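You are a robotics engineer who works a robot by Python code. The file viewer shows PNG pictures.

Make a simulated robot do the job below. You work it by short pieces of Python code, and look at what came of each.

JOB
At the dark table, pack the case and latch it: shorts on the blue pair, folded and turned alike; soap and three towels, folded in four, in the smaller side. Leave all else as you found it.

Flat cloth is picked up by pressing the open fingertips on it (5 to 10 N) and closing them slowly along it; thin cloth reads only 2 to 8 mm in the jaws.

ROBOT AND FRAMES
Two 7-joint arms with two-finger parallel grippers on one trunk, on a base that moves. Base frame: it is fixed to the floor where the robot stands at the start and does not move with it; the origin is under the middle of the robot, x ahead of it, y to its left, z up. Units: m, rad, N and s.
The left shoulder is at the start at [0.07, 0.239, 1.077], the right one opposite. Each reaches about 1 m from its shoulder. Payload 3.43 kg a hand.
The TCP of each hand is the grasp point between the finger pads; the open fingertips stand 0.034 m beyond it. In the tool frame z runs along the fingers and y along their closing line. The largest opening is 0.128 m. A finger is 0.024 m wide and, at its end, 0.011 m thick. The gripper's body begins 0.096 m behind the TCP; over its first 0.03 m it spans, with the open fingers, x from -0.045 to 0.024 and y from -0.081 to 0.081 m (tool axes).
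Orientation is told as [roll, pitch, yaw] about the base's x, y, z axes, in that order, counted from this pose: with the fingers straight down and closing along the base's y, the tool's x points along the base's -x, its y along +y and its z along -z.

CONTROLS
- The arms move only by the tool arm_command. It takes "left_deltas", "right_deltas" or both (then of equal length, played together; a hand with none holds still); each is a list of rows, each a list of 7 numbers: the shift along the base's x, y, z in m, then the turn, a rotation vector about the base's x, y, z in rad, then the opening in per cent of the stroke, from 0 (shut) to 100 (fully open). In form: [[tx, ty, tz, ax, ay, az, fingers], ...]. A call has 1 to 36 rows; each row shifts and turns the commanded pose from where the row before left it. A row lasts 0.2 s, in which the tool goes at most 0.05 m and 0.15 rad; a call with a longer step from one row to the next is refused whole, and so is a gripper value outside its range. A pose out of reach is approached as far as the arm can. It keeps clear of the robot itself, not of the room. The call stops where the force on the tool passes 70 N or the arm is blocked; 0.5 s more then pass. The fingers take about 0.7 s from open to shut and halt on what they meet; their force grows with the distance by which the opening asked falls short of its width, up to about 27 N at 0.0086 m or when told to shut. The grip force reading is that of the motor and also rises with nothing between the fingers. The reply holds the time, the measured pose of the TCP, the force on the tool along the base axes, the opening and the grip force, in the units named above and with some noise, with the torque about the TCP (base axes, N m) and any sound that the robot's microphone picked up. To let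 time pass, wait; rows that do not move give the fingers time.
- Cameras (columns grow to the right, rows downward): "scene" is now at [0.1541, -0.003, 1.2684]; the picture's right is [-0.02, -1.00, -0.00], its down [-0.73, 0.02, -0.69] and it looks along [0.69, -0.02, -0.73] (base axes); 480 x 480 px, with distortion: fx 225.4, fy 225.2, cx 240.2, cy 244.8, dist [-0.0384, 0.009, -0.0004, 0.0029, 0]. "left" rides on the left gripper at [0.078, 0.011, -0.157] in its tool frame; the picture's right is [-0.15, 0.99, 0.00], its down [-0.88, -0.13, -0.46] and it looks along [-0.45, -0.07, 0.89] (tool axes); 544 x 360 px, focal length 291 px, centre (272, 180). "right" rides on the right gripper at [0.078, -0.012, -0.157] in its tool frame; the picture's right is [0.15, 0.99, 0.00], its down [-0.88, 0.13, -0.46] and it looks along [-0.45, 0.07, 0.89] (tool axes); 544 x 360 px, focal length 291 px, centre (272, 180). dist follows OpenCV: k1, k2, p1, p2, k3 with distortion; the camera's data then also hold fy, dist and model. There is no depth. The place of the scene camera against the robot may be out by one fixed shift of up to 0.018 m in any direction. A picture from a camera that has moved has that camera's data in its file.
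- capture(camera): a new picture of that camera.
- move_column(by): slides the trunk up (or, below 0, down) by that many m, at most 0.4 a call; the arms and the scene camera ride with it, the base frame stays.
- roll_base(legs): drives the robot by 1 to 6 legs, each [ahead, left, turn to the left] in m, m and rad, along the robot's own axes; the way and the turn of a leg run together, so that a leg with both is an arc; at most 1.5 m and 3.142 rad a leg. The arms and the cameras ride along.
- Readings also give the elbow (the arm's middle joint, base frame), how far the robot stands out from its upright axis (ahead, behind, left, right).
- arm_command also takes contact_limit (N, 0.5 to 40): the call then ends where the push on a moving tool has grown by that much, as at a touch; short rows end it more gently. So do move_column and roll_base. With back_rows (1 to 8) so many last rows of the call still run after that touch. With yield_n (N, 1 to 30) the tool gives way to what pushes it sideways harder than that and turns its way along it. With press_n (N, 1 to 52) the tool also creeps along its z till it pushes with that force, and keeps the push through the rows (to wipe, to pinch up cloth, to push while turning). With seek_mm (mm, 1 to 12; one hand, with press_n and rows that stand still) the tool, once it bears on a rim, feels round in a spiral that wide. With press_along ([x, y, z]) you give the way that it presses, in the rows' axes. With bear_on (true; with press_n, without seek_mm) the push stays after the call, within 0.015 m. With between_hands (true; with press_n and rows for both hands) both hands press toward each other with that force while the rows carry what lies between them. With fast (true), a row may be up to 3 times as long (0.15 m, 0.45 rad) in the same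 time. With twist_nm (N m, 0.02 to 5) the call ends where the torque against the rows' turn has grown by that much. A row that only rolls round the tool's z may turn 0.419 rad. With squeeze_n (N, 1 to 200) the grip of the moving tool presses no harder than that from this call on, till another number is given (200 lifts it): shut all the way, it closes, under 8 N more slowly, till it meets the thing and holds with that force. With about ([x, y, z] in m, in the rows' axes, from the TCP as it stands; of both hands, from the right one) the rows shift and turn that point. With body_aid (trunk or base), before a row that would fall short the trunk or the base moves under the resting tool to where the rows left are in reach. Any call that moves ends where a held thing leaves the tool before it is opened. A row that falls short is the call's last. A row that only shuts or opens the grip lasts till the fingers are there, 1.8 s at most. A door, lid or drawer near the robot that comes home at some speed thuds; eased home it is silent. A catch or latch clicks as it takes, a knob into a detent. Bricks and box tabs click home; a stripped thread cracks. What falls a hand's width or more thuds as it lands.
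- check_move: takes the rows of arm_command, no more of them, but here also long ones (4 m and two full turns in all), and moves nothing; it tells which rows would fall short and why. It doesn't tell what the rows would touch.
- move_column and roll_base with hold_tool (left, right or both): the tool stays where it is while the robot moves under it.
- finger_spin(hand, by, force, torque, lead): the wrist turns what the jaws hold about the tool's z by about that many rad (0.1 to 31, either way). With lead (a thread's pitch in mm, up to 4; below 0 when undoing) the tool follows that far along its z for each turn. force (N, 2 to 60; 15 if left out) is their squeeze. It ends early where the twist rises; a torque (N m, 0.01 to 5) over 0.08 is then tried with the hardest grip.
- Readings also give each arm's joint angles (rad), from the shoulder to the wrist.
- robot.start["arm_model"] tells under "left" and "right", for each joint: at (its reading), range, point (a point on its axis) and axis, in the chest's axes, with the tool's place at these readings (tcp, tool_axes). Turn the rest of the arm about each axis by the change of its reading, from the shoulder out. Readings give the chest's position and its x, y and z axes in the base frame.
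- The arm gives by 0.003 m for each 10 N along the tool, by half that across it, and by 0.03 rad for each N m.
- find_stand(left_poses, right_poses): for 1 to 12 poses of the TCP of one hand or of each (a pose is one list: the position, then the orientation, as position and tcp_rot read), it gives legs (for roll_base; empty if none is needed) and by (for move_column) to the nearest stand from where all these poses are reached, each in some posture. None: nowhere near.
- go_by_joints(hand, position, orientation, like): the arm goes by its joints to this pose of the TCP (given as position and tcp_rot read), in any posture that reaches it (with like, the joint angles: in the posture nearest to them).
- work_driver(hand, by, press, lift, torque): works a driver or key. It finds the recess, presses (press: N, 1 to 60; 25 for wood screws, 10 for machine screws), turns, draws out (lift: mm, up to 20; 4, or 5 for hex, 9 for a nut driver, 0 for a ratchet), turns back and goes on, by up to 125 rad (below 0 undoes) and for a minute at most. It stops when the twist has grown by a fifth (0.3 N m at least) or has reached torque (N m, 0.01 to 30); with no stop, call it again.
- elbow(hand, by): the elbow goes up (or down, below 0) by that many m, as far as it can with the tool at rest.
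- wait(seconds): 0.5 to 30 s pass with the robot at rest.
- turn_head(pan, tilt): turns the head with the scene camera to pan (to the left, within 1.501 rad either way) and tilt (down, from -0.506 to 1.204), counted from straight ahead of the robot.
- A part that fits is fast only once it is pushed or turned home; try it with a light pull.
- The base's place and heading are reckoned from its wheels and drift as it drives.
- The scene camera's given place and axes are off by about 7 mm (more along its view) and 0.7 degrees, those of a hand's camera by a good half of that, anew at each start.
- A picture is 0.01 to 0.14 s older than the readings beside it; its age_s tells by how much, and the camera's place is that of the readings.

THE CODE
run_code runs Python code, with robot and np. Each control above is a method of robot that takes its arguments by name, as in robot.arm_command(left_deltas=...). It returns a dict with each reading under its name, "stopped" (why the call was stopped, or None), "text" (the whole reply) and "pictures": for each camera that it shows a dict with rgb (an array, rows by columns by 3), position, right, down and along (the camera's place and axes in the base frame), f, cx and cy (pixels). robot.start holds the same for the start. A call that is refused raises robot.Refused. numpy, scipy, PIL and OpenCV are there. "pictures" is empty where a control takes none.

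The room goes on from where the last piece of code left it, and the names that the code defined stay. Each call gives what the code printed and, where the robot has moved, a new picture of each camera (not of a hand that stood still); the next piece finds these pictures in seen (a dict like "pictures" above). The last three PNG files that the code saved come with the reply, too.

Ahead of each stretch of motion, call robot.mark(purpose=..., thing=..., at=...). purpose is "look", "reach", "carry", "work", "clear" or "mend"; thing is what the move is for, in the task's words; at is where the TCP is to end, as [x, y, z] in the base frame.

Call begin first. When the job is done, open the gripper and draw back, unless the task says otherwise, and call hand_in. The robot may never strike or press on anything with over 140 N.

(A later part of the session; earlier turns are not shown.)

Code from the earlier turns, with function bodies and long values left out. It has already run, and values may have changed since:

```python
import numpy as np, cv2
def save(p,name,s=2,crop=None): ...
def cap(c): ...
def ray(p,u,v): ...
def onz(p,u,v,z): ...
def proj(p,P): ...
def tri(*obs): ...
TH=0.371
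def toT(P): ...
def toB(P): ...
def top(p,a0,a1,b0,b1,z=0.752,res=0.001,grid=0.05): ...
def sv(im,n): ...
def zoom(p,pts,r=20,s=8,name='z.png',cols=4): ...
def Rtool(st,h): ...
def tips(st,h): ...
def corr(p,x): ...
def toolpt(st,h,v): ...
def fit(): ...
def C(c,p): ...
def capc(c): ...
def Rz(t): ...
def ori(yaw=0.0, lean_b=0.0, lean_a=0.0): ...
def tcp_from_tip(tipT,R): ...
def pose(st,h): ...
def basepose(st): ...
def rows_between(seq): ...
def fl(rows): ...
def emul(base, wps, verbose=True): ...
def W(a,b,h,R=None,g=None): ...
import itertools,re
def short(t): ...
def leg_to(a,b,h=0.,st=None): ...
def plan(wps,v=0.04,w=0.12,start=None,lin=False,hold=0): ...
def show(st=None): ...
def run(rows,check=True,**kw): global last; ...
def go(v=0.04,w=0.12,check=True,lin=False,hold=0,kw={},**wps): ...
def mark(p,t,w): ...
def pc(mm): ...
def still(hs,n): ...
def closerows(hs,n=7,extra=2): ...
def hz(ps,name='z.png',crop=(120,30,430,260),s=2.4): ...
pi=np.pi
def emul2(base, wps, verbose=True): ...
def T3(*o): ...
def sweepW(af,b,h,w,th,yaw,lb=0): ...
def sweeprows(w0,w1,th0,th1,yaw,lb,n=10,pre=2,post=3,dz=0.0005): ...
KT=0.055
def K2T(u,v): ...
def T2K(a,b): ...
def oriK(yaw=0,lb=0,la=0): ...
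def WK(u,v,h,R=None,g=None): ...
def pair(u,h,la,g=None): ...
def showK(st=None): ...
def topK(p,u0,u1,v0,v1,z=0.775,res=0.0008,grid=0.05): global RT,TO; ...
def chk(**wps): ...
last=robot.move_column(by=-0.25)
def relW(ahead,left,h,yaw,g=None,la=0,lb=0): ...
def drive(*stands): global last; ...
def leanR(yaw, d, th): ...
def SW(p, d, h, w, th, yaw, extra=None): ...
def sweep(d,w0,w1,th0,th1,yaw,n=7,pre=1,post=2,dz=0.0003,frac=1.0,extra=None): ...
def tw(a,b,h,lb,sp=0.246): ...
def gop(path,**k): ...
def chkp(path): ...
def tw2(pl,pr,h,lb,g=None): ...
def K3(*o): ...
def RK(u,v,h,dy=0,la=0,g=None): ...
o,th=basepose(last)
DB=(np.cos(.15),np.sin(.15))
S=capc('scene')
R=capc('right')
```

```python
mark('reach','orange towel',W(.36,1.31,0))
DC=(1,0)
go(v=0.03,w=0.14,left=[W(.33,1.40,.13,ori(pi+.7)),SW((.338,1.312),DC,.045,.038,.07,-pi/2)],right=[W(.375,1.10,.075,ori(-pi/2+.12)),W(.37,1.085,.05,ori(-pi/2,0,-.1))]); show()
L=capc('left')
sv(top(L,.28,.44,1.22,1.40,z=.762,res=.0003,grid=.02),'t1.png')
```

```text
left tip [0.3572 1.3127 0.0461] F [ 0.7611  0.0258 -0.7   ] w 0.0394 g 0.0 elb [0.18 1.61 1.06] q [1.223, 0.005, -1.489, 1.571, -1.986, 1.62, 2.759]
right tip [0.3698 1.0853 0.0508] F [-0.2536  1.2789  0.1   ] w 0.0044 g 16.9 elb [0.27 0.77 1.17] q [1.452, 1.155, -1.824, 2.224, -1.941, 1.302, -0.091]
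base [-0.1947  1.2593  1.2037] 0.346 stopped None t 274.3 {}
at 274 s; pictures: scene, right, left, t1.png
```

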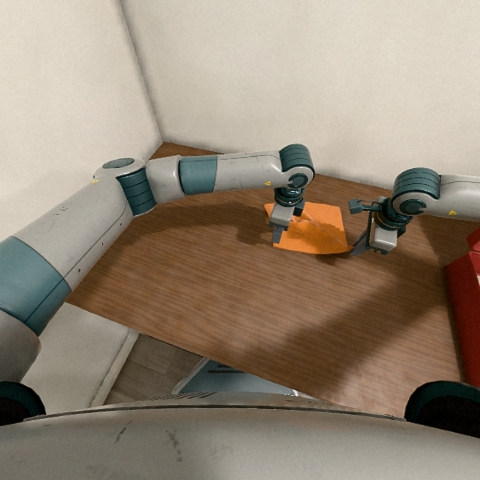

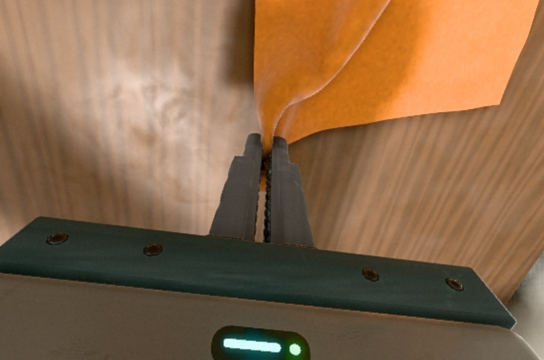

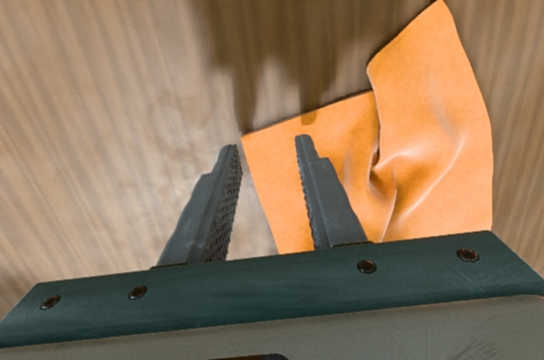

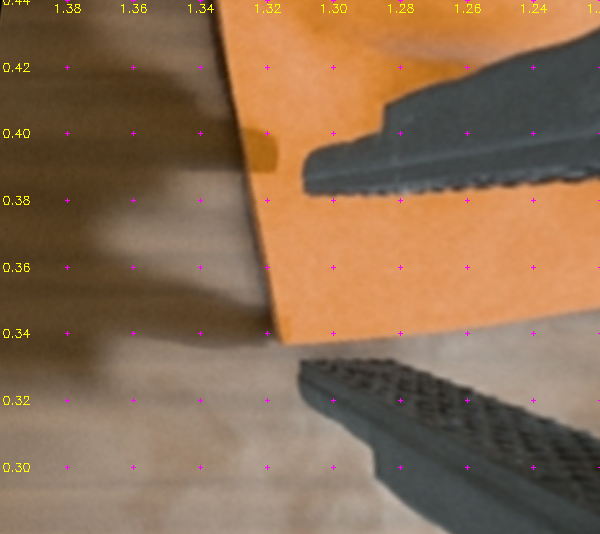

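```python
DC=(np.cos(.08),np.sin(.08))
go(v=0.022,left=[SW((.333,1.298),DC,.008,.038,.07,-pi/2+.08)])
mark('work','orange towel',W(.42,1.36,0.3))
run(still(['left'],5),check=False,press_n=7)
run({'left':sweep(DC,.038,.010,.07,.13,-pi/2+.08)},check=False,press_n=7); show()
go(v=0.018,left=[W(.365,1.315,.05,ori(-pi/2,0,-.05))],right=[W(.368,1.085,.055,ori(-pi/2,0,-.05))]); show()
L=capc('left');R=capc('right'); hz([L,R])
```

```text
extra {'left_mean force': [-0.46, -0.1, 4.74], 'right_mean force': [-0.59, 1.05, 0.24]}
extra {'left_mean force': [-1.52, -1.55, 6.56], 'right_mean force': [-0.45, 1.18, 0.49]}
left tip [0.3655 1.2994 0.0058] F [-2.0194 -0.502   6.3   ] w 0.0049 g 26.7 elb [0.18 1.6  1.04] q [1.166, -0.026, -1.534, 1.529, -2.105, 1.56, 2.845]
right tip [0.3694 1.0851 0.0509] F [0.1555 1.2271 0.7   ] w 0.0044 g 16.8 elb [0.27 0.77 1.17] q [1.452, 1.154, -1.824, 2.222, -1.941, 1.302, -0.093]
base [-0.1947  1.2593  1.2037] 0.346 stopped None t 279.2 {}
left tip [0.3645 1.3166 0.0469] F [-0.4144 -1.341  -0.7   ] w 0.0044 g 26.4 elb [0.18 1.61 1.06] q [1.225, 0.0, -1.475, 1.531, -1.969, 1.621, 2.721]
right tip [0.3684 1.085  0.0536] F [0.2124 1.0977 0.1   ] w 0.0044 g 17.8 elb [0.27 0.77 1.17] q [1.463, 1.147, -1.815, 2.192, -1.869, 1.316, -0.127]
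base [-0.1947  1.2593  1.2037] 0.346 stopped None t 281.3 {}
at 281 s; pictures: scene, right, left, z.png
```

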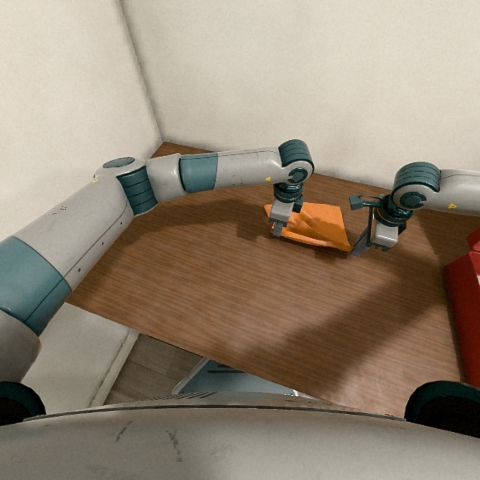

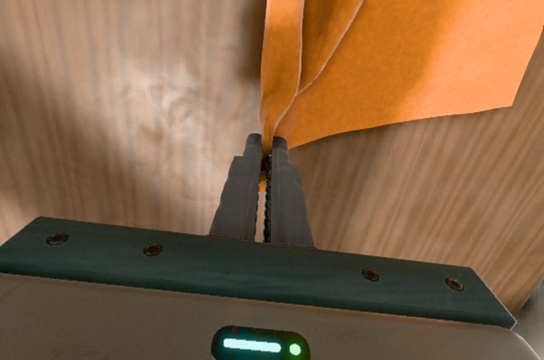

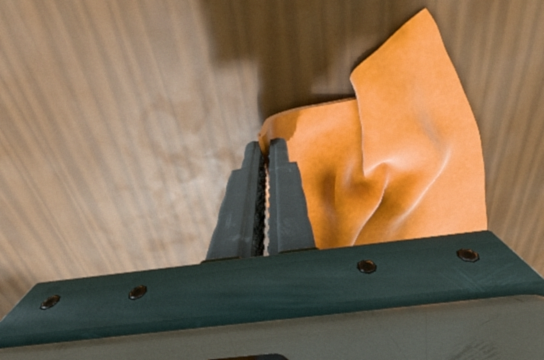

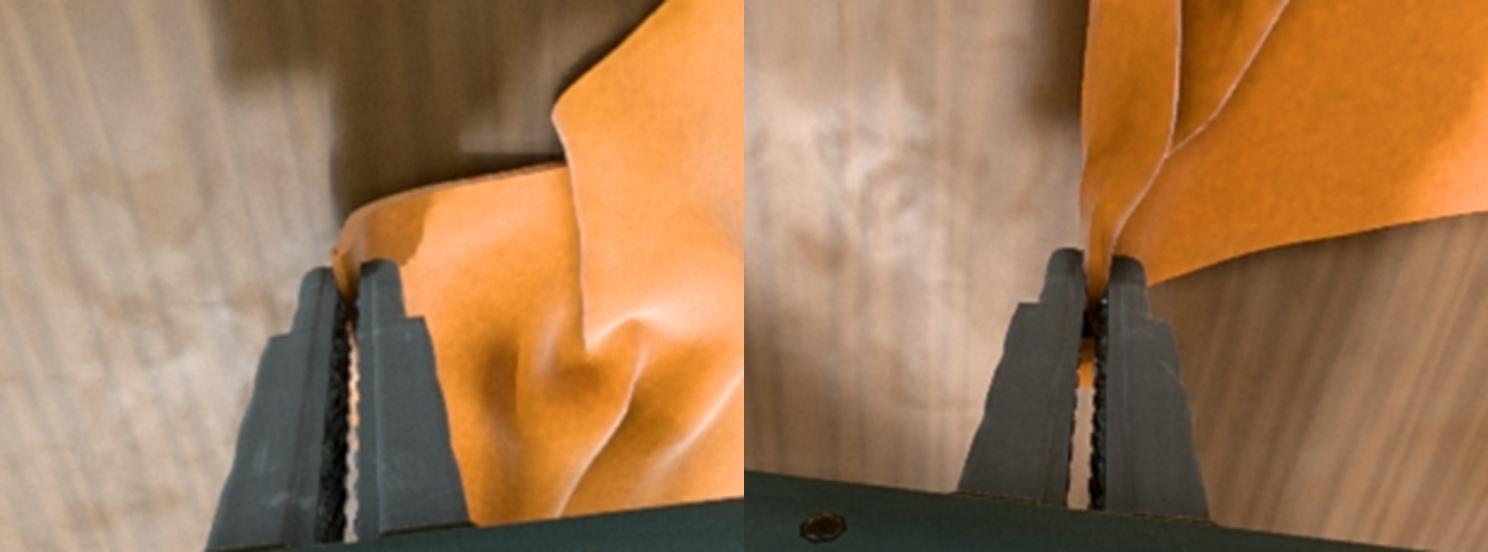

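```python
def ow(c,phi,s,h,la,sp=0.232,g=None,off=0):
    # both hands on a line square to direction phi, s along phi from c
    d=np.array([np.cos(phi),np.sin(phi)]);n=np.array([-d[1],d[0]]);p=np.array(c)+s*d+off*n
    R=leanR(-pi/2+phi,d,la)
    return W(*(p+n*sp/2),h,R,g),W(*(p-n*sp/2),h,R,g)
def opath(c,phi): return [ow(c,phi,-.03,.17,-.05),ow(c,phi,0,.29,-.1),ow(c,phi,-.03,.25,0),ow(c,phi,-.13,.16,0.05),ow(c,phi,-.22,.10,0.1),ow(c,phi,-.15,.115,.15),ow(c,phi,-.04,.02,.35)]
o,th=basepose(last); oT=toT(o)
for phi in (0.1,0.2,0.3):
  for c in [(0.50,1.36),(0.47,1.40),(0.47,1.45),(0.44,1.42)]:
    P=opath(c,phi)
    t=emul((oT[0],oT[1],th-TH,oT[2]),dict(left=[p[0] for p in P],right=[p[1] for p in P]),False)
    print(phi,c,round(short(t),3),re.findall(r'(left|right) hand would fall short: (.*?;)',t['text']))
```

```text
0.1 (0.5, 1.36) 0.0 []
0.1 (0.47, 1.4) 0.0 []
0.1 (0.47, 1.45) 0.0 []
0.1 (0.44, 1.42) 0.0 []
0.2 (0.5, 1.36) 0.0 []
0.2 (0.47, 1.4) 0.0 []
0.2 (0.47, 1.45) 0.0 []
0.2 (0.44, 1.42) 0.0 []
0.3 (0.5, 1.36) 0.0 []
0.3 (0.47, 1.4) 0.0 []
0.3 (0.47, 1.45) 0.0 []
0.3 (0.44, 1.42) 0.0 []
at 281 s; pictures: scene
```

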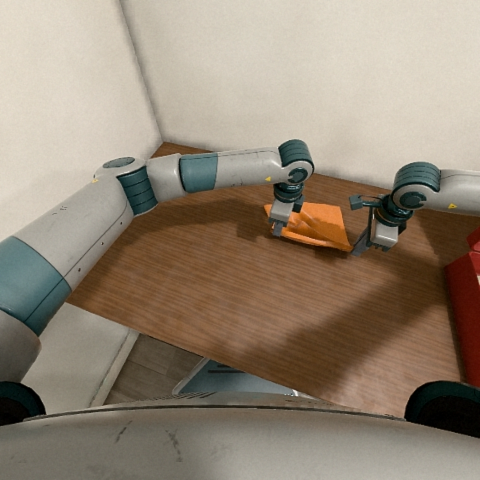

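```python
cO=(0.47,1.33);PH=0.15
gop([ow((0.40,1.24),.05,0,.17,-.05),ow(cO,PH,0,.29,-.1)],v=0.028); show()
S=capc('scene');L=capc('left');R=capc('right'); save(S,'z1.png',4,(150,60,400,300))
```

```text
left tip [0.4523 1.4444 0.2894] F [ 0.5747  0.0983 -1.    ] w 0.0044 g 27.0 elb [0.19 1.67 1.24] q [1.648, 0.122, -1.368, 1.34, -1.639, 1.744, 2.581]
right tip [0.4877 1.216  0.2902] F [ 0.1243  0.5954 -0.5   ] w 0.0044 g 16.6 elb [0.34 0.89 1.28] q [1.826, 0.798, -1.623, 1.778, -1.47, 1.623, -0.396]
base [-0.1947  1.2594  1.2029] 0.346 stopped None t 284.2 {}
at 284 s; pictures: scene, right, left, z1.png
```

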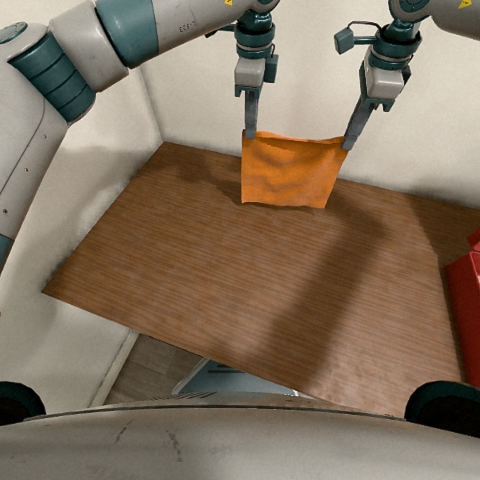

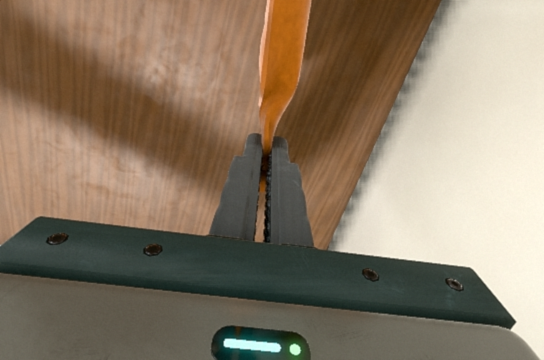

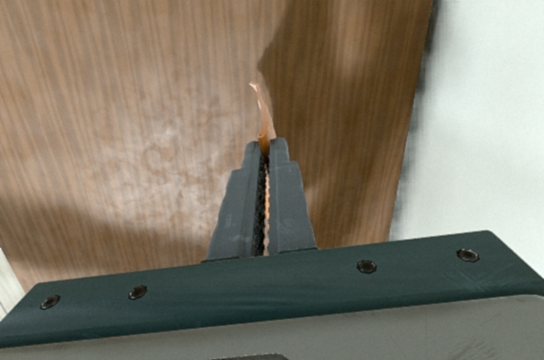

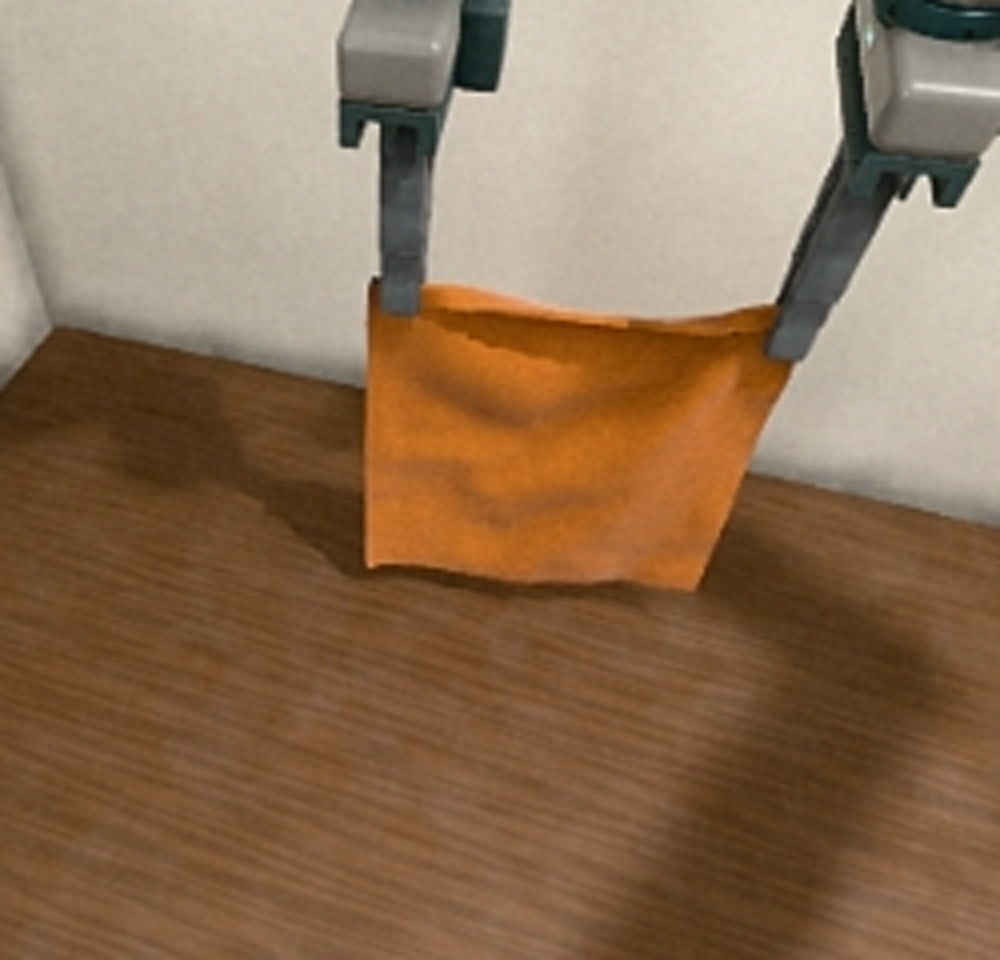

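```python
gop([ow(cO,PH,-.025,.25,-.08),ow(cO,PH,-.12,.175,0),ow(cO,PH,-.22,.10,0.05)],v=0.024); show()
S=capc('scene');L=capc('left');R=capc('right')
sv(np.hstack([top(p,0.18,0.56,1.1,1.54,z=.762,res=0.0007,grid=0.02) for p in (S,L,R)]),'t1.png')
```

```text
left tip [0.2354 1.4117 0.1   ] F [ 0.6524 -0.2538 -0.4   ] w 0.0044 g 27.3 elb [0.12 1.71 1.02] q [1.108, 0.26, -1.25, 2.021, -1.862, 1.925, 3.019]
right tip [0.2694 1.1817 0.0998] F [-0.2536  1.2789  0.    ] w 0.0044 g 16.8 elb [0.33 0.85 1.18] q [1.527, 0.913, -1.777, 2.372, -1.712, 1.414, 0.096]
base [-0.1947  1.2594  1.2025] 0.346 stopped None t 291.1 {}
at 291 s; pictures: scene, right, left, t1.png
```

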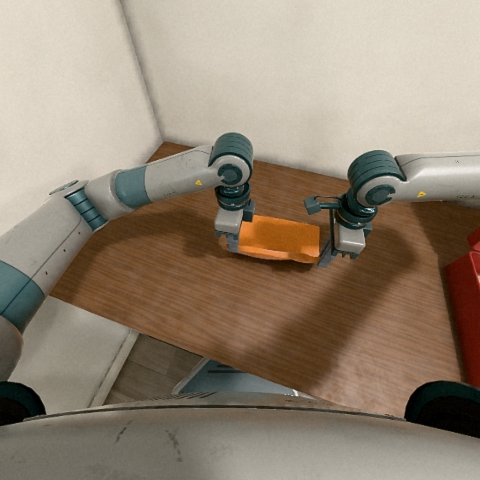

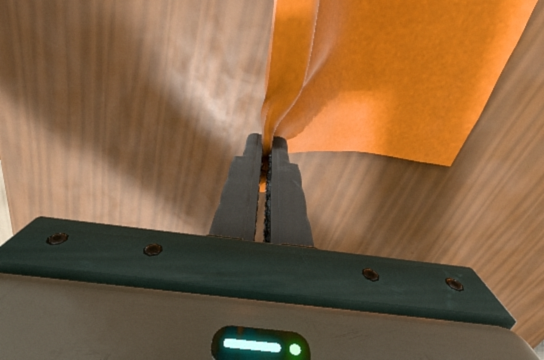

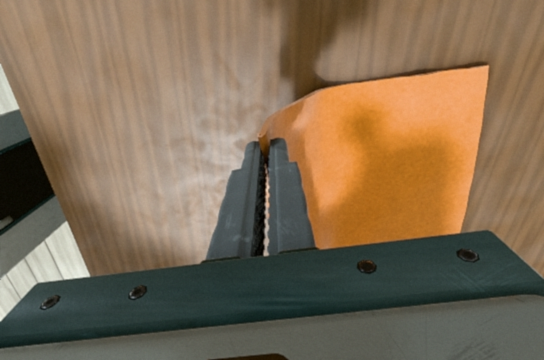

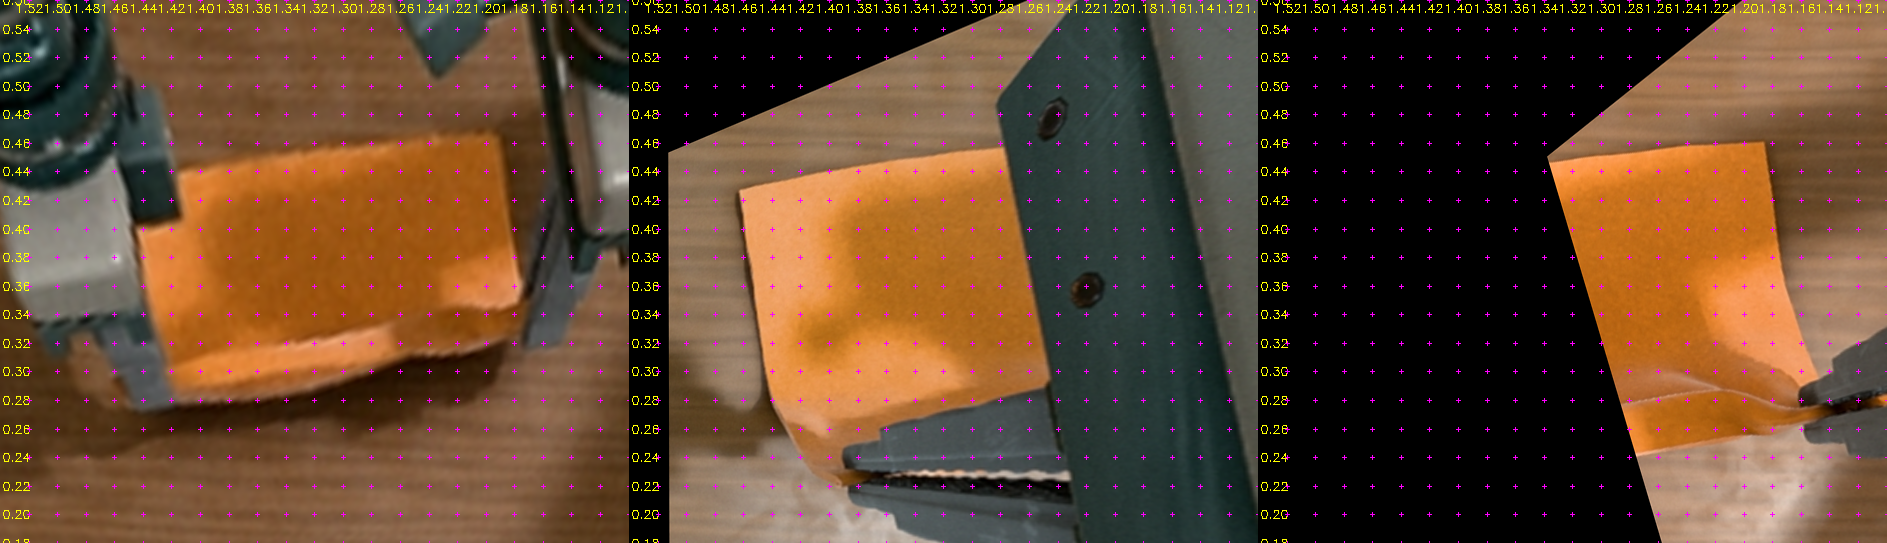

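```python
def o2(pl,pr,h,la,g=None):
    R=leanR(-pi/2+.12,(np.cos(.12),np.sin(.12)),la); return W(*pl,h,R,g),W(*pr,h,R,g)
gop([o2((.292,1.423),(.322,1.192),.112,.15),o2((.362,1.435),(.387,1.203),.065,.3),o2((.403,1.441),(.425,1.209),.02,.42)],v=0.02); show()
L=capc('left');R=capc('right');hz([L,R])
mark('clear','orange towel',W(.42,1.45,0.15))
gop([o2((.403,1.441),(.425,1.209),.021,.42,pc(20))],hold=2)
gop([o2((.432,1.445),(.456,1.213),.034,.3),o2((.42,1.46),(.43,1.19),.12,.05,pc(44))],v=0.022); show()
S=capc('scene');L=capc('left');R=capc('right')
sv(np.hstack([top(p,0.22,0.52,1.14,1.50,z=.764,res=0.0006,grid=0.02) for p in (S,L,R)]),'t1.png')
```

```text
left tip [0.4034 1.4415 0.0198] F [ 0.0672 -1.2064  0.6   ] w 0.0044 g 27.1 elb [0.2  1.58 1.09] q [1.288, -0.087, -1.513, 0.724, -1.585, 1.754, 2.173]
right tip [0.4245 1.2095 0.0198] F [-0.6161  0.347  -0.6   ] w 0.0044 g 17.5 elb [0.36 0.95 1.13] q [1.384, 0.674, -1.742, 1.433, -1.339, 1.497, -0.627]
base [-0.1947  1.2593  1.2036] 0.346 stopped None t 294.1 {}
extra {'left_mean force': [0.16, -0.82, 0.92], 'right_mean force': [-0.51, -0.39, -0.6]}
left tip [0.4198 1.4597 0.1198] F [ 0.6886 -0.1606 -0.6   ] w 0.0439 g 0.0 elb [0.18 1.69 1.14] q [1.424, 0.164, -1.48, 1.347, -1.691, 1.635, 2.515]
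right tip [0.43   1.1901 0.1201] F [-0.5229  0.3107 -0.5   ] w 0.0444 g 0.0 elb [0.34 0.87 1.2 ] q [1.583, 0.866, -1.737, 1.888, -1.564, 1.435, -0.332]
base [-0.1946  1.2593  1.2033] 0.346 stopped None t 297.3 {}
at 297 s; pictures: scene, right, left, z.png, t1.png
```

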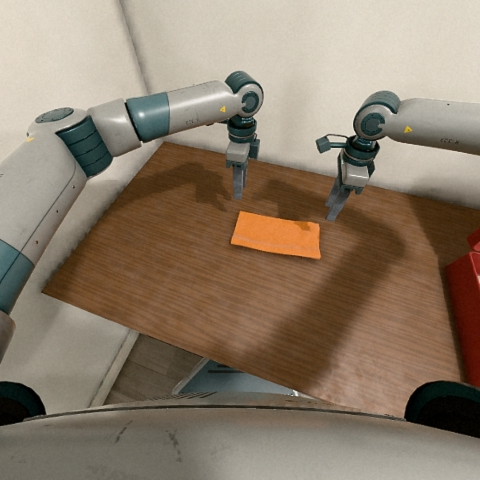

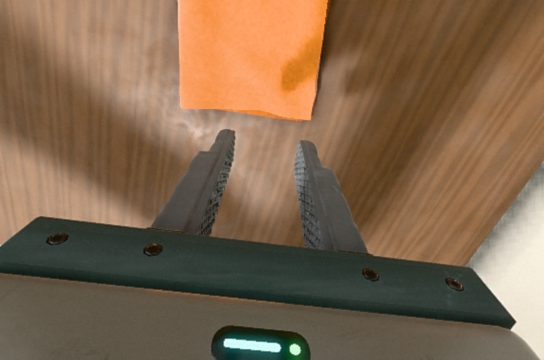

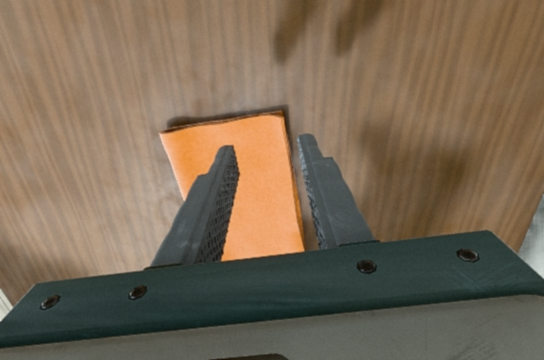

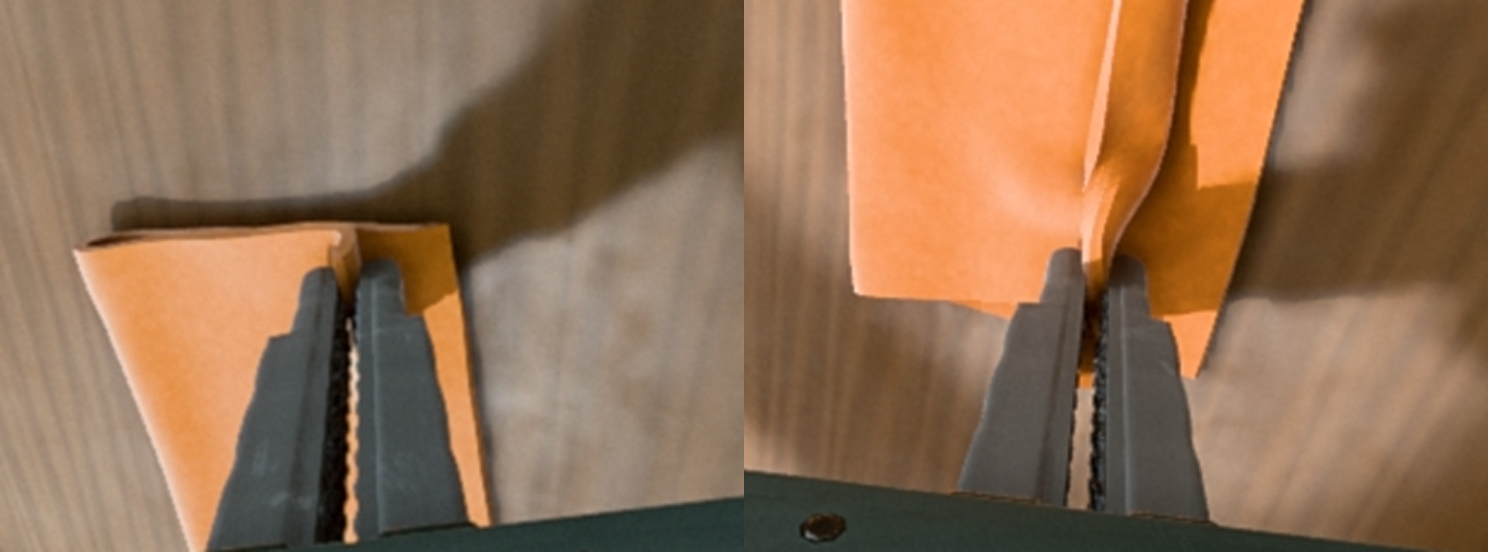

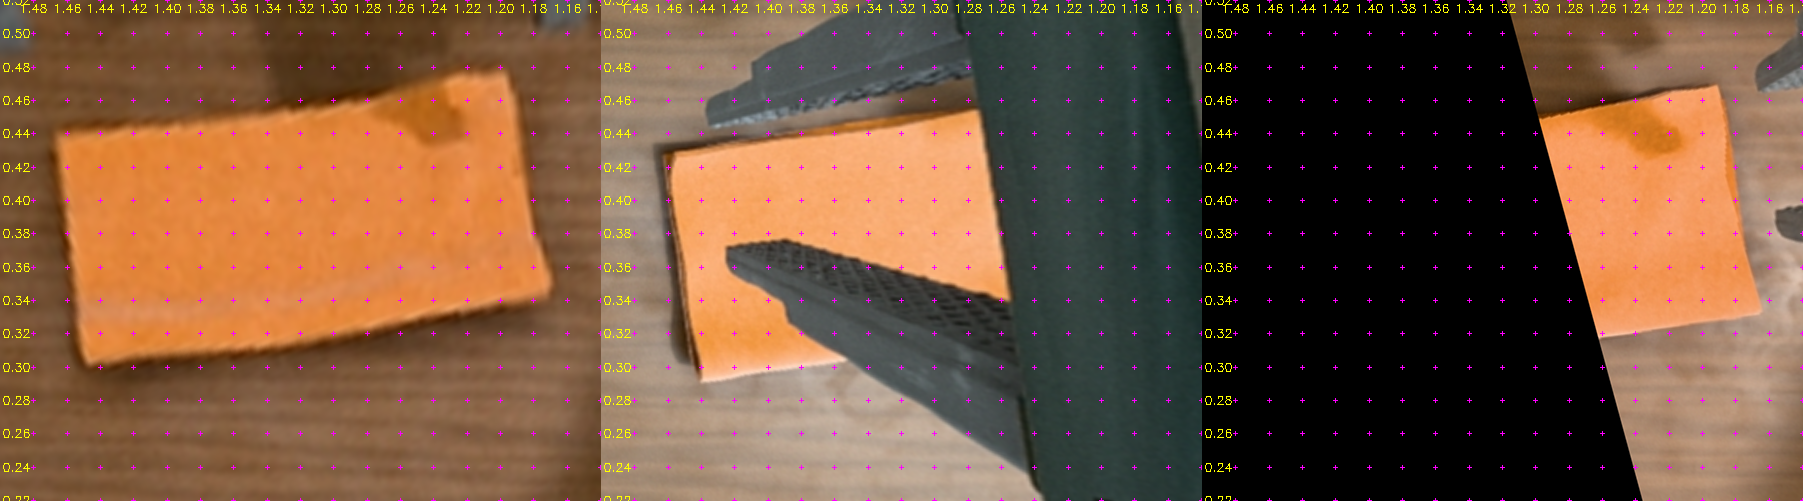

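```python
mark('reach','orange towel',W(.397,1.2,0))
DO=(-np.sin(.17),np.cos(.17))
go(v=0.03,w=0.14,left=[relW(.59,.04,.18,-pi/2-.6),relW(.55,.07,.21,-pi/2-1.0)],right=[W(.41,1.19,.09,ori(-pi/2-.7,-.05)),SW((.401,1.172),DO,.04,.048,.11,pi+.17)]); show()
R=capc('right')
sv(top(R,.31,.49,1.12,1.26,z=.764,res=.0003,grid=.02),'t1.png')
```

```text
left tip [0.2985 1.5121 0.2106] F [ 0.5954 -0.1243 -0.5   ] w 0.0439 g 0.1 elb [0.11 1.79 1.19] q [1.518, 0.457, -1.408, 1.904, -1.578, 1.717, 2.016]
right tip [0.3968 1.1955 0.0423] F [0.3521 0.0776 0.3   ] w 0.0474 g 0.1 elb [0.32 0.85 1.15] q [1.393, 0.929, -1.719, 1.99, -1.758, 1.243, 1.264]
base [-0.1947  1.2594  1.2055] 0.346 stopped None t 300.0 {}
at 300 s; pictures: scene, right, left, t1.png
```

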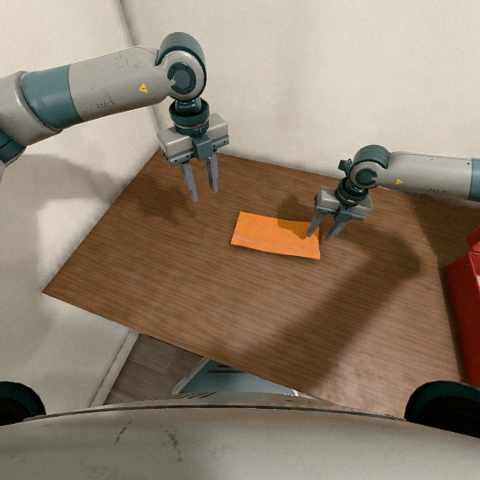

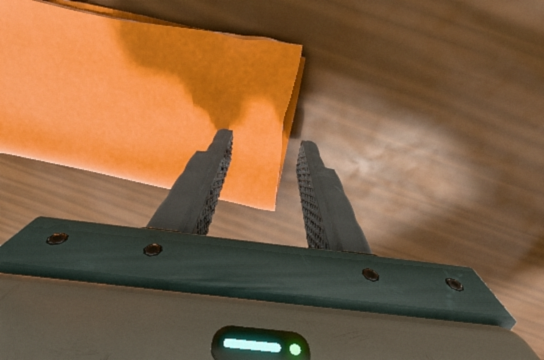

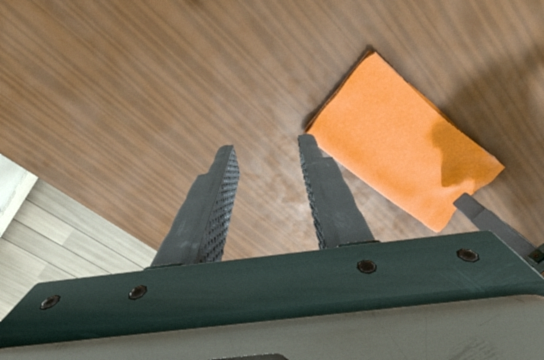

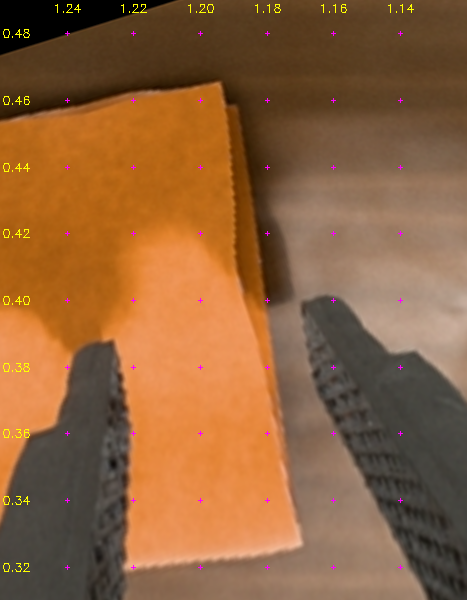

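```python
go(v=0.02,right=[SW((.397,1.175),DO,.008,.048,.11,pi+.17)])
mark('work','orange towel',W(.39,1.215,0))
run(still(['right'],5),check=False,press_n=7)
run({'right':sweep(DO,.048,.014,.11,.19,pi+.17,n=8,post=3)},check=False,press_n=7); show()
mark('carry','orange towel',WK(.31,-.465,.06))
go(v=0.022,right=[W(.388,1.225,.07,leanR(pi+.17,DO,-.1)),W(.383,1.25,.14,leanR(pi+.17,DO,-.05))]); show()
R=capc('right'); hz([R],crop=(100,0,450,260))
```

```text
extra {'left_mean force': [0.55, 0.22, -0.59], 'right_mean force': [0.21, -0.77, 3.53]}
extra {'left_mean force': [0.42, 0.11, -0.48], 'right_mean force': [0.79, -2.25, 7.87]}
left tip [0.2982 1.5123 0.2106] F [ 0.5178  0.2278 -0.3   ] w 0.0439 g 0.0 elb [0.11 1.79 1.19] q [1.524, 0.456, -1.405, 1.901, -1.573, 1.723, 2.014]
right tip [0.3903 1.2145 0.0081] F [-0.5336 -2.4749  7.5   ] w 0.0111 g 27.1 elb [0.32 0.85 1.13] q [1.337, 0.915, -1.74, 1.96, -1.785, 1.124, 1.248]
base [-0.1947  1.2593  1.2023] 0.346 stopped None t 304.9 {}
left tip [0.2985 1.5124 0.2106] F [ 0.6317 -0.0311 -1.    ] w 0.0439 g 0.1 elb [0.11 1.79 1.19] q [1.525, 0.456, -1.405, 1.902, -1.571, 1.723, 2.016]
right tip [0.3818 1.2502 0.1379] F [ 0.0674  0.7249 -0.7   ] w 0.0083 g 27.0 elb [0.35 0.9  1.2 ] q [1.569, 0.794, -1.669, 2.035, -1.611, 1.431, 1.419]
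base [-0.1947  1.2593  1.2017] 0.346 stopped None t 306.9 {}
at 307 s; pictures: scene, right, z.png
```

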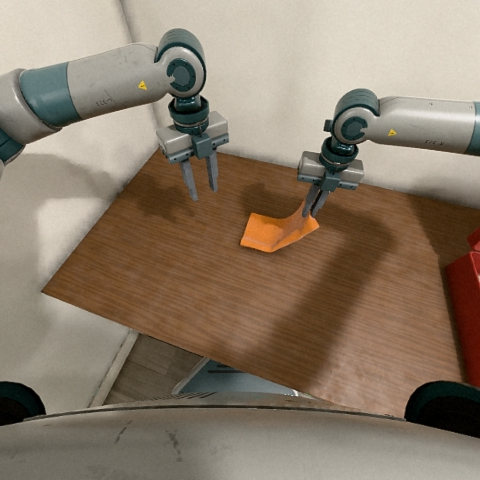

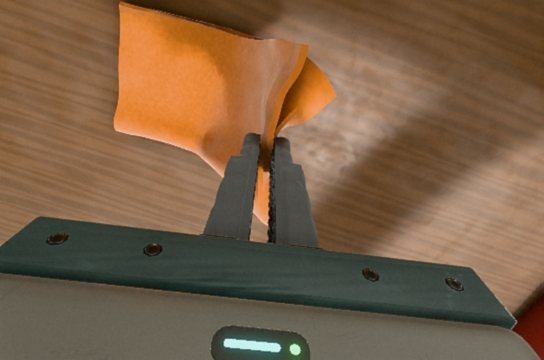

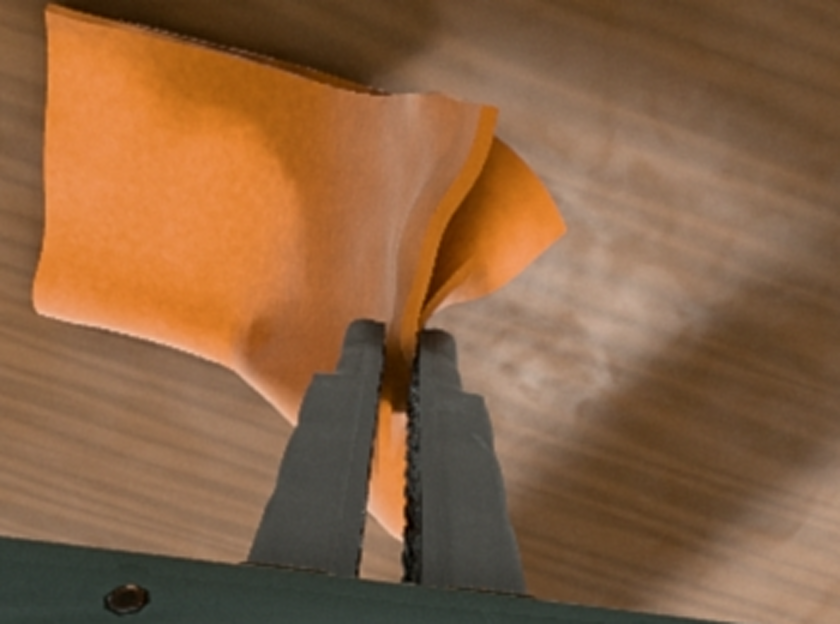

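```python
go(v=0.03,w=0.14,right=[W(.378,1.27,.26,ori(pi+.3,0,0)),relW(.54,-.2,.385,-pi/2,la=-.05)]); show()
drive((-0.27,0.9,0.1),(*K2T(-0.33,-0.26),KT)); show(); showK()
R=capc('right');S=capc('scene'); save(S,'z1.png',4,(200,80,440,350))
sv(np.hstack([topK(p,-0.05,0.45,-0.68,-0.3,z=z,res=0.0007) for p,z in ((S,.78),(R,.78))]),'t2.png')
```

```text
left tip [0.2987 1.5125 0.2104] F [-0.1139  0.2589 -0.8   ] w 0.0439 g 0.0 elb [0.11 1.79 1.19] q [1.524, 0.456, -1.405, 1.902, -1.573, 1.723, 2.016]
right tip [0.3822 1.2556 0.3845] F [-0.6937  0.6991 -0.2   ] w 0.0071 g 24.1 elb [0.34 0.92 1.33] q [1.955, 0.719, -1.496, 1.911, -1.234, 1.756, -0.335]
base [-0.1947  1.2593  1.2021] 0.346 stopped None t 311.0 {}
left tip [0.2967 0.5994 0.2104] F [ 0.3158 -0.0156  0.    ] w 0.0439 g 0.0 elb [0.19 0.92 1.19] q [1.524, 0.456, -1.405, 1.902, -1.573, 1.723, 2.018]
right tip [0.305  0.3292 0.3844] F [-0.4142  0.5903 -0.3   ] w 0.0071 g 23.9 elb [0.17 0.02 1.33] q [1.953, 0.721, -1.494, 1.913, -1.234, 1.756, -0.335]
base [-0.248   0.4933  1.2021] 0.064 stopped None t 316.0 {}
left K [ 0.2293 -0.1775] 0.2104
right K [ 0.2227 -0.4477] 0.3844
at 316 s; pictures: scene, right, left, z1.png, t2.png
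```

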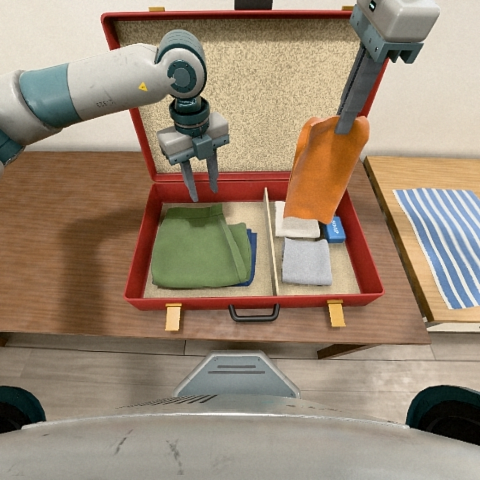

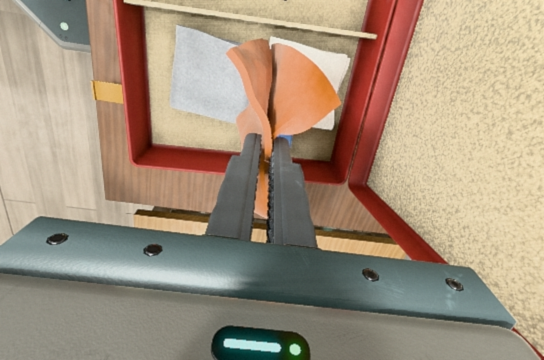

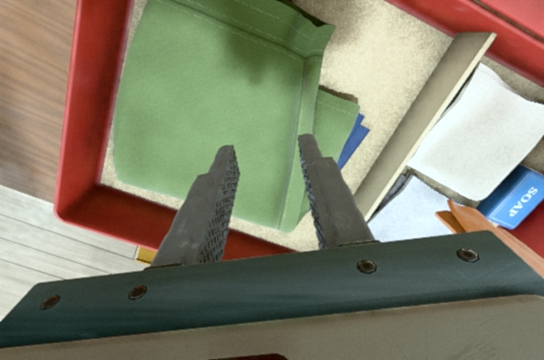

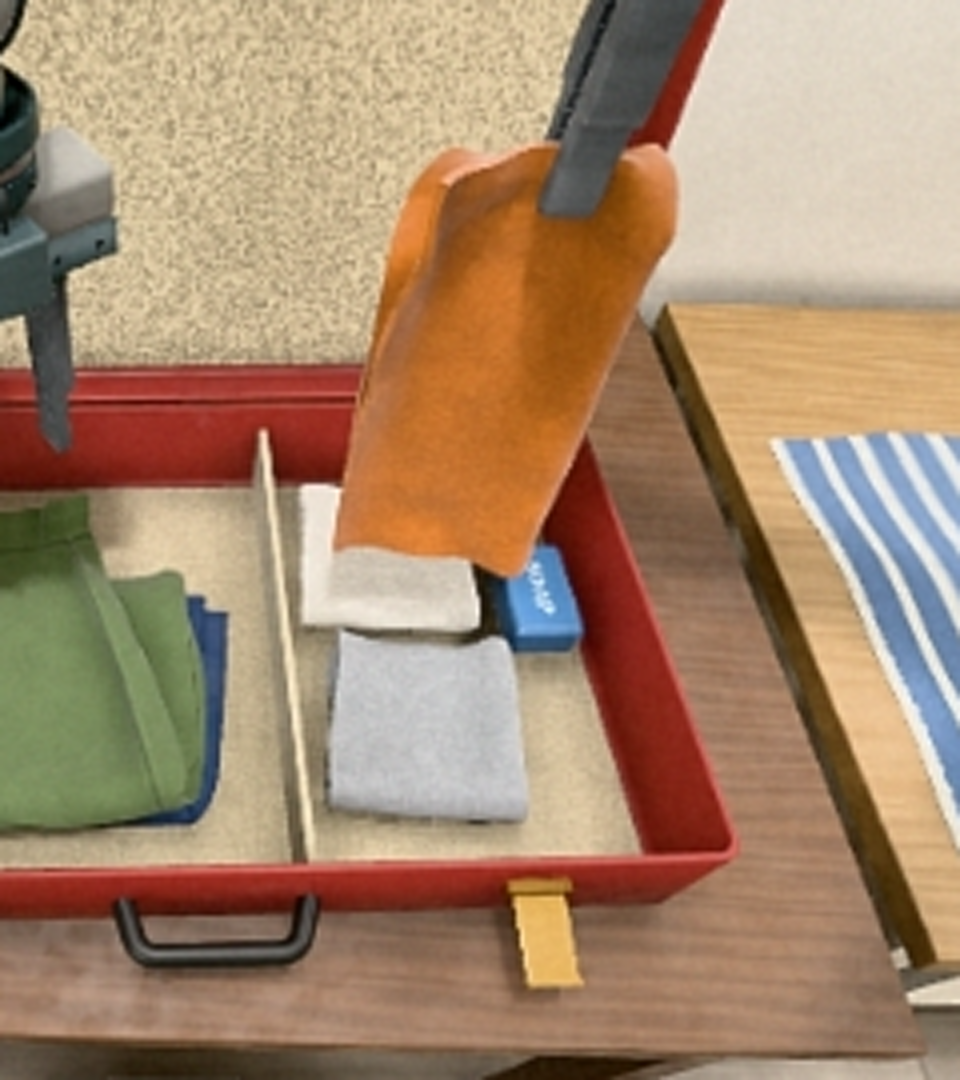

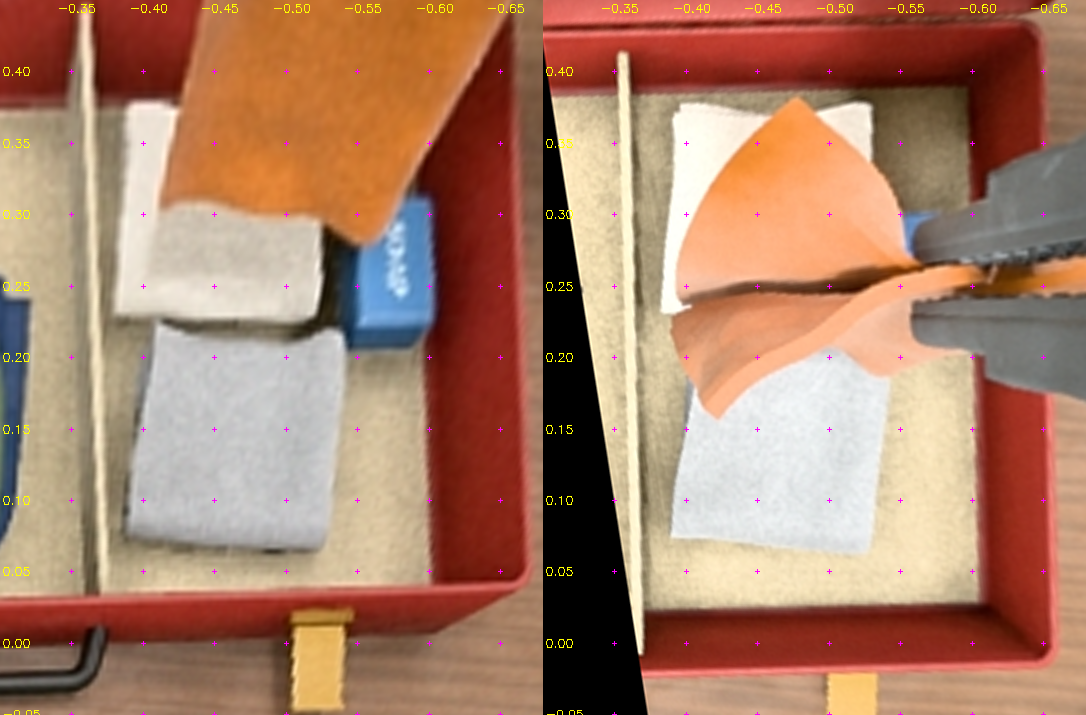

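```python
go(v=0.025,right=[RK(.31,-.452,.35,.12,-.03),RK(.362,-.452,.292,.2,0),RK(.328,-.452,.258,.12,-.08),RK(.245,-.452,.21,0,-.12),RK(.192,-.452,.16,0,-.12)]); show()
R=capc('right');S=capc('scene')
sv(np.hstack([topK(p,0.05,0.42,-0.66,-0.34,z=z,res=0.0005,grid=.02) for p,z in ((S,.79),(R,.79))]),'t2.png')
```

```text
left tip [0.2968 0.6002 0.2103] F [-0.1139  0.2589 -0.2   ] w 0.0439 g 0.1 elb [0.19 0.92 1.19] q [1.525, 0.456, -1.405, 1.901, -1.571, 1.723, 2.016]
right tip [0.2745 0.3238 0.1598] F [ 0.4557  0.8957 -0.2   ] w 0.0071 g 23.9 elb [ 0.17 -0.01  1.21] q [1.611, 0.81, -1.667, 2.227, -1.714, 1.485, -0.134]
base [-0.248   0.4933  1.2012] 0.064 stopped None t 321.7 {}
at 322 s; pictures: scene, right, t2.png
```

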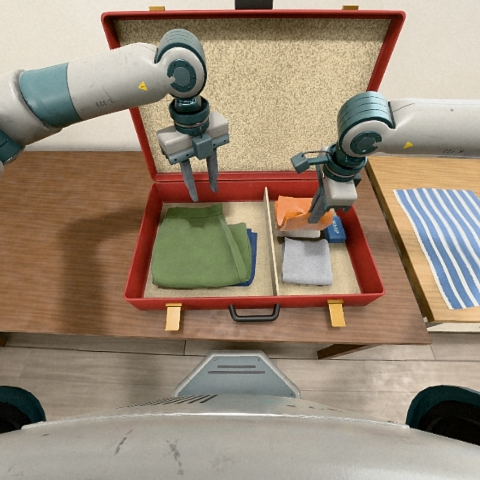

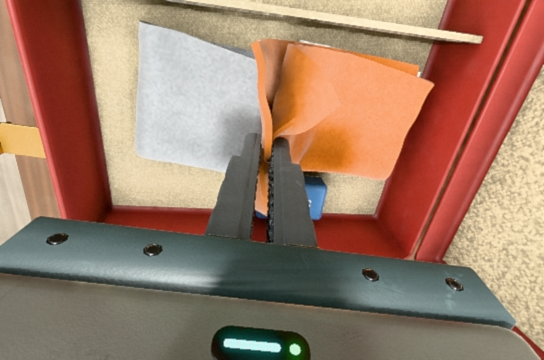

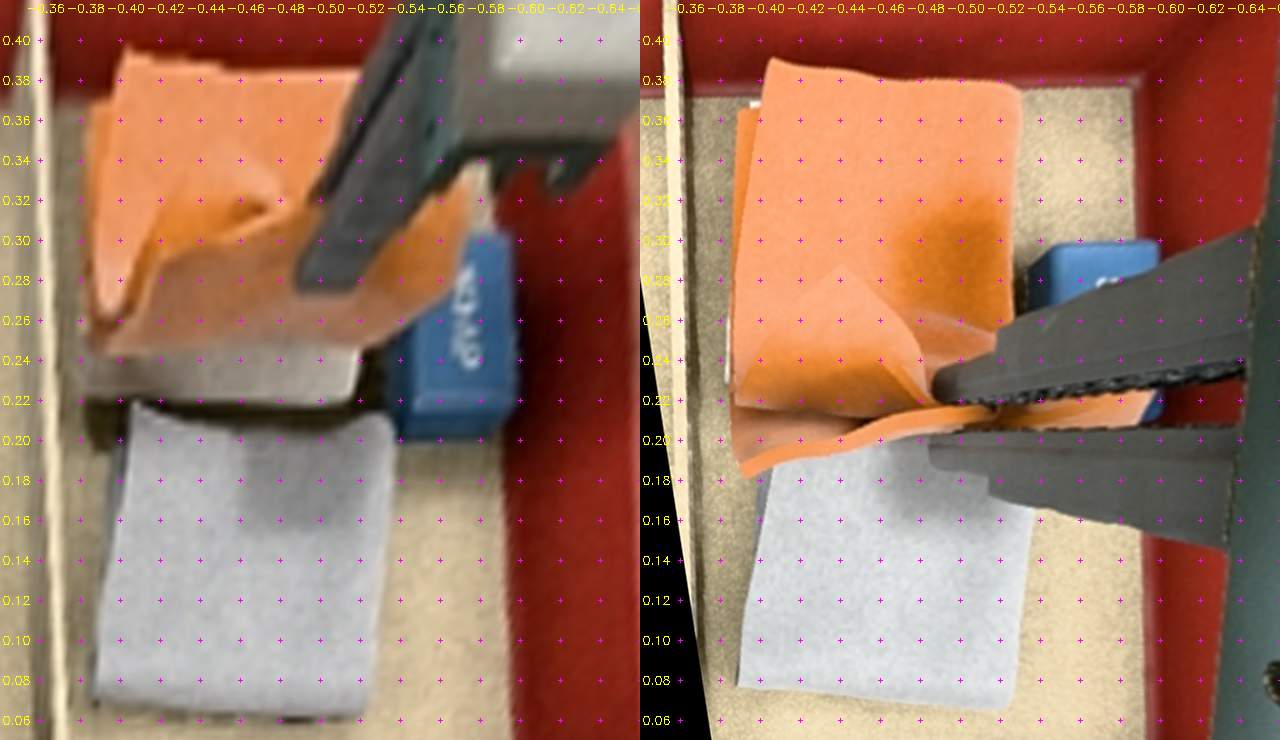

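```python
go(v=0.018,right=[RK(.172,-.453,.16,0,-.12),RK(.225,-.456,.152,0,-.05),RK(.295,-.459,.118,0,.08),RK(.328,-.461,.085,0,.14),RK(.318,-.461,.058,0,.14)]); show()
R=capc('right');S=capc('scene')
sv(np.hstack([topK(p,0.12,0.42,-0.66,-0.34,z=z,res=0.0005,grid=.02) for p,z in ((S,.80),(R,.80))]),'t2.png'); hz([R],crop=(100,0,450,260))
```

```text
left tip [0.2966 0.6003 0.2103] F [ 0.0363  0.0932 -0.4   ] w 0.0439 g 0.0 elb [0.2  0.92 1.19] q [1.524, 0.456, -1.405, 1.902, -1.573, 1.723, 2.018]
right tip [0.4013 0.3204 0.0583] F [0.0311 0.6317 1.6   ] w 0.007 g 23.8 elb [0.22 0.07 1.15] q [1.449, 0.597, -1.688, 1.489, -1.548, 1.457, -0.674]
base [-0.248   0.4933  1.2021] 0.064 stopped None t 325.8 {}
at 326 s; pictures: scene, right, t2.png, z.png
```

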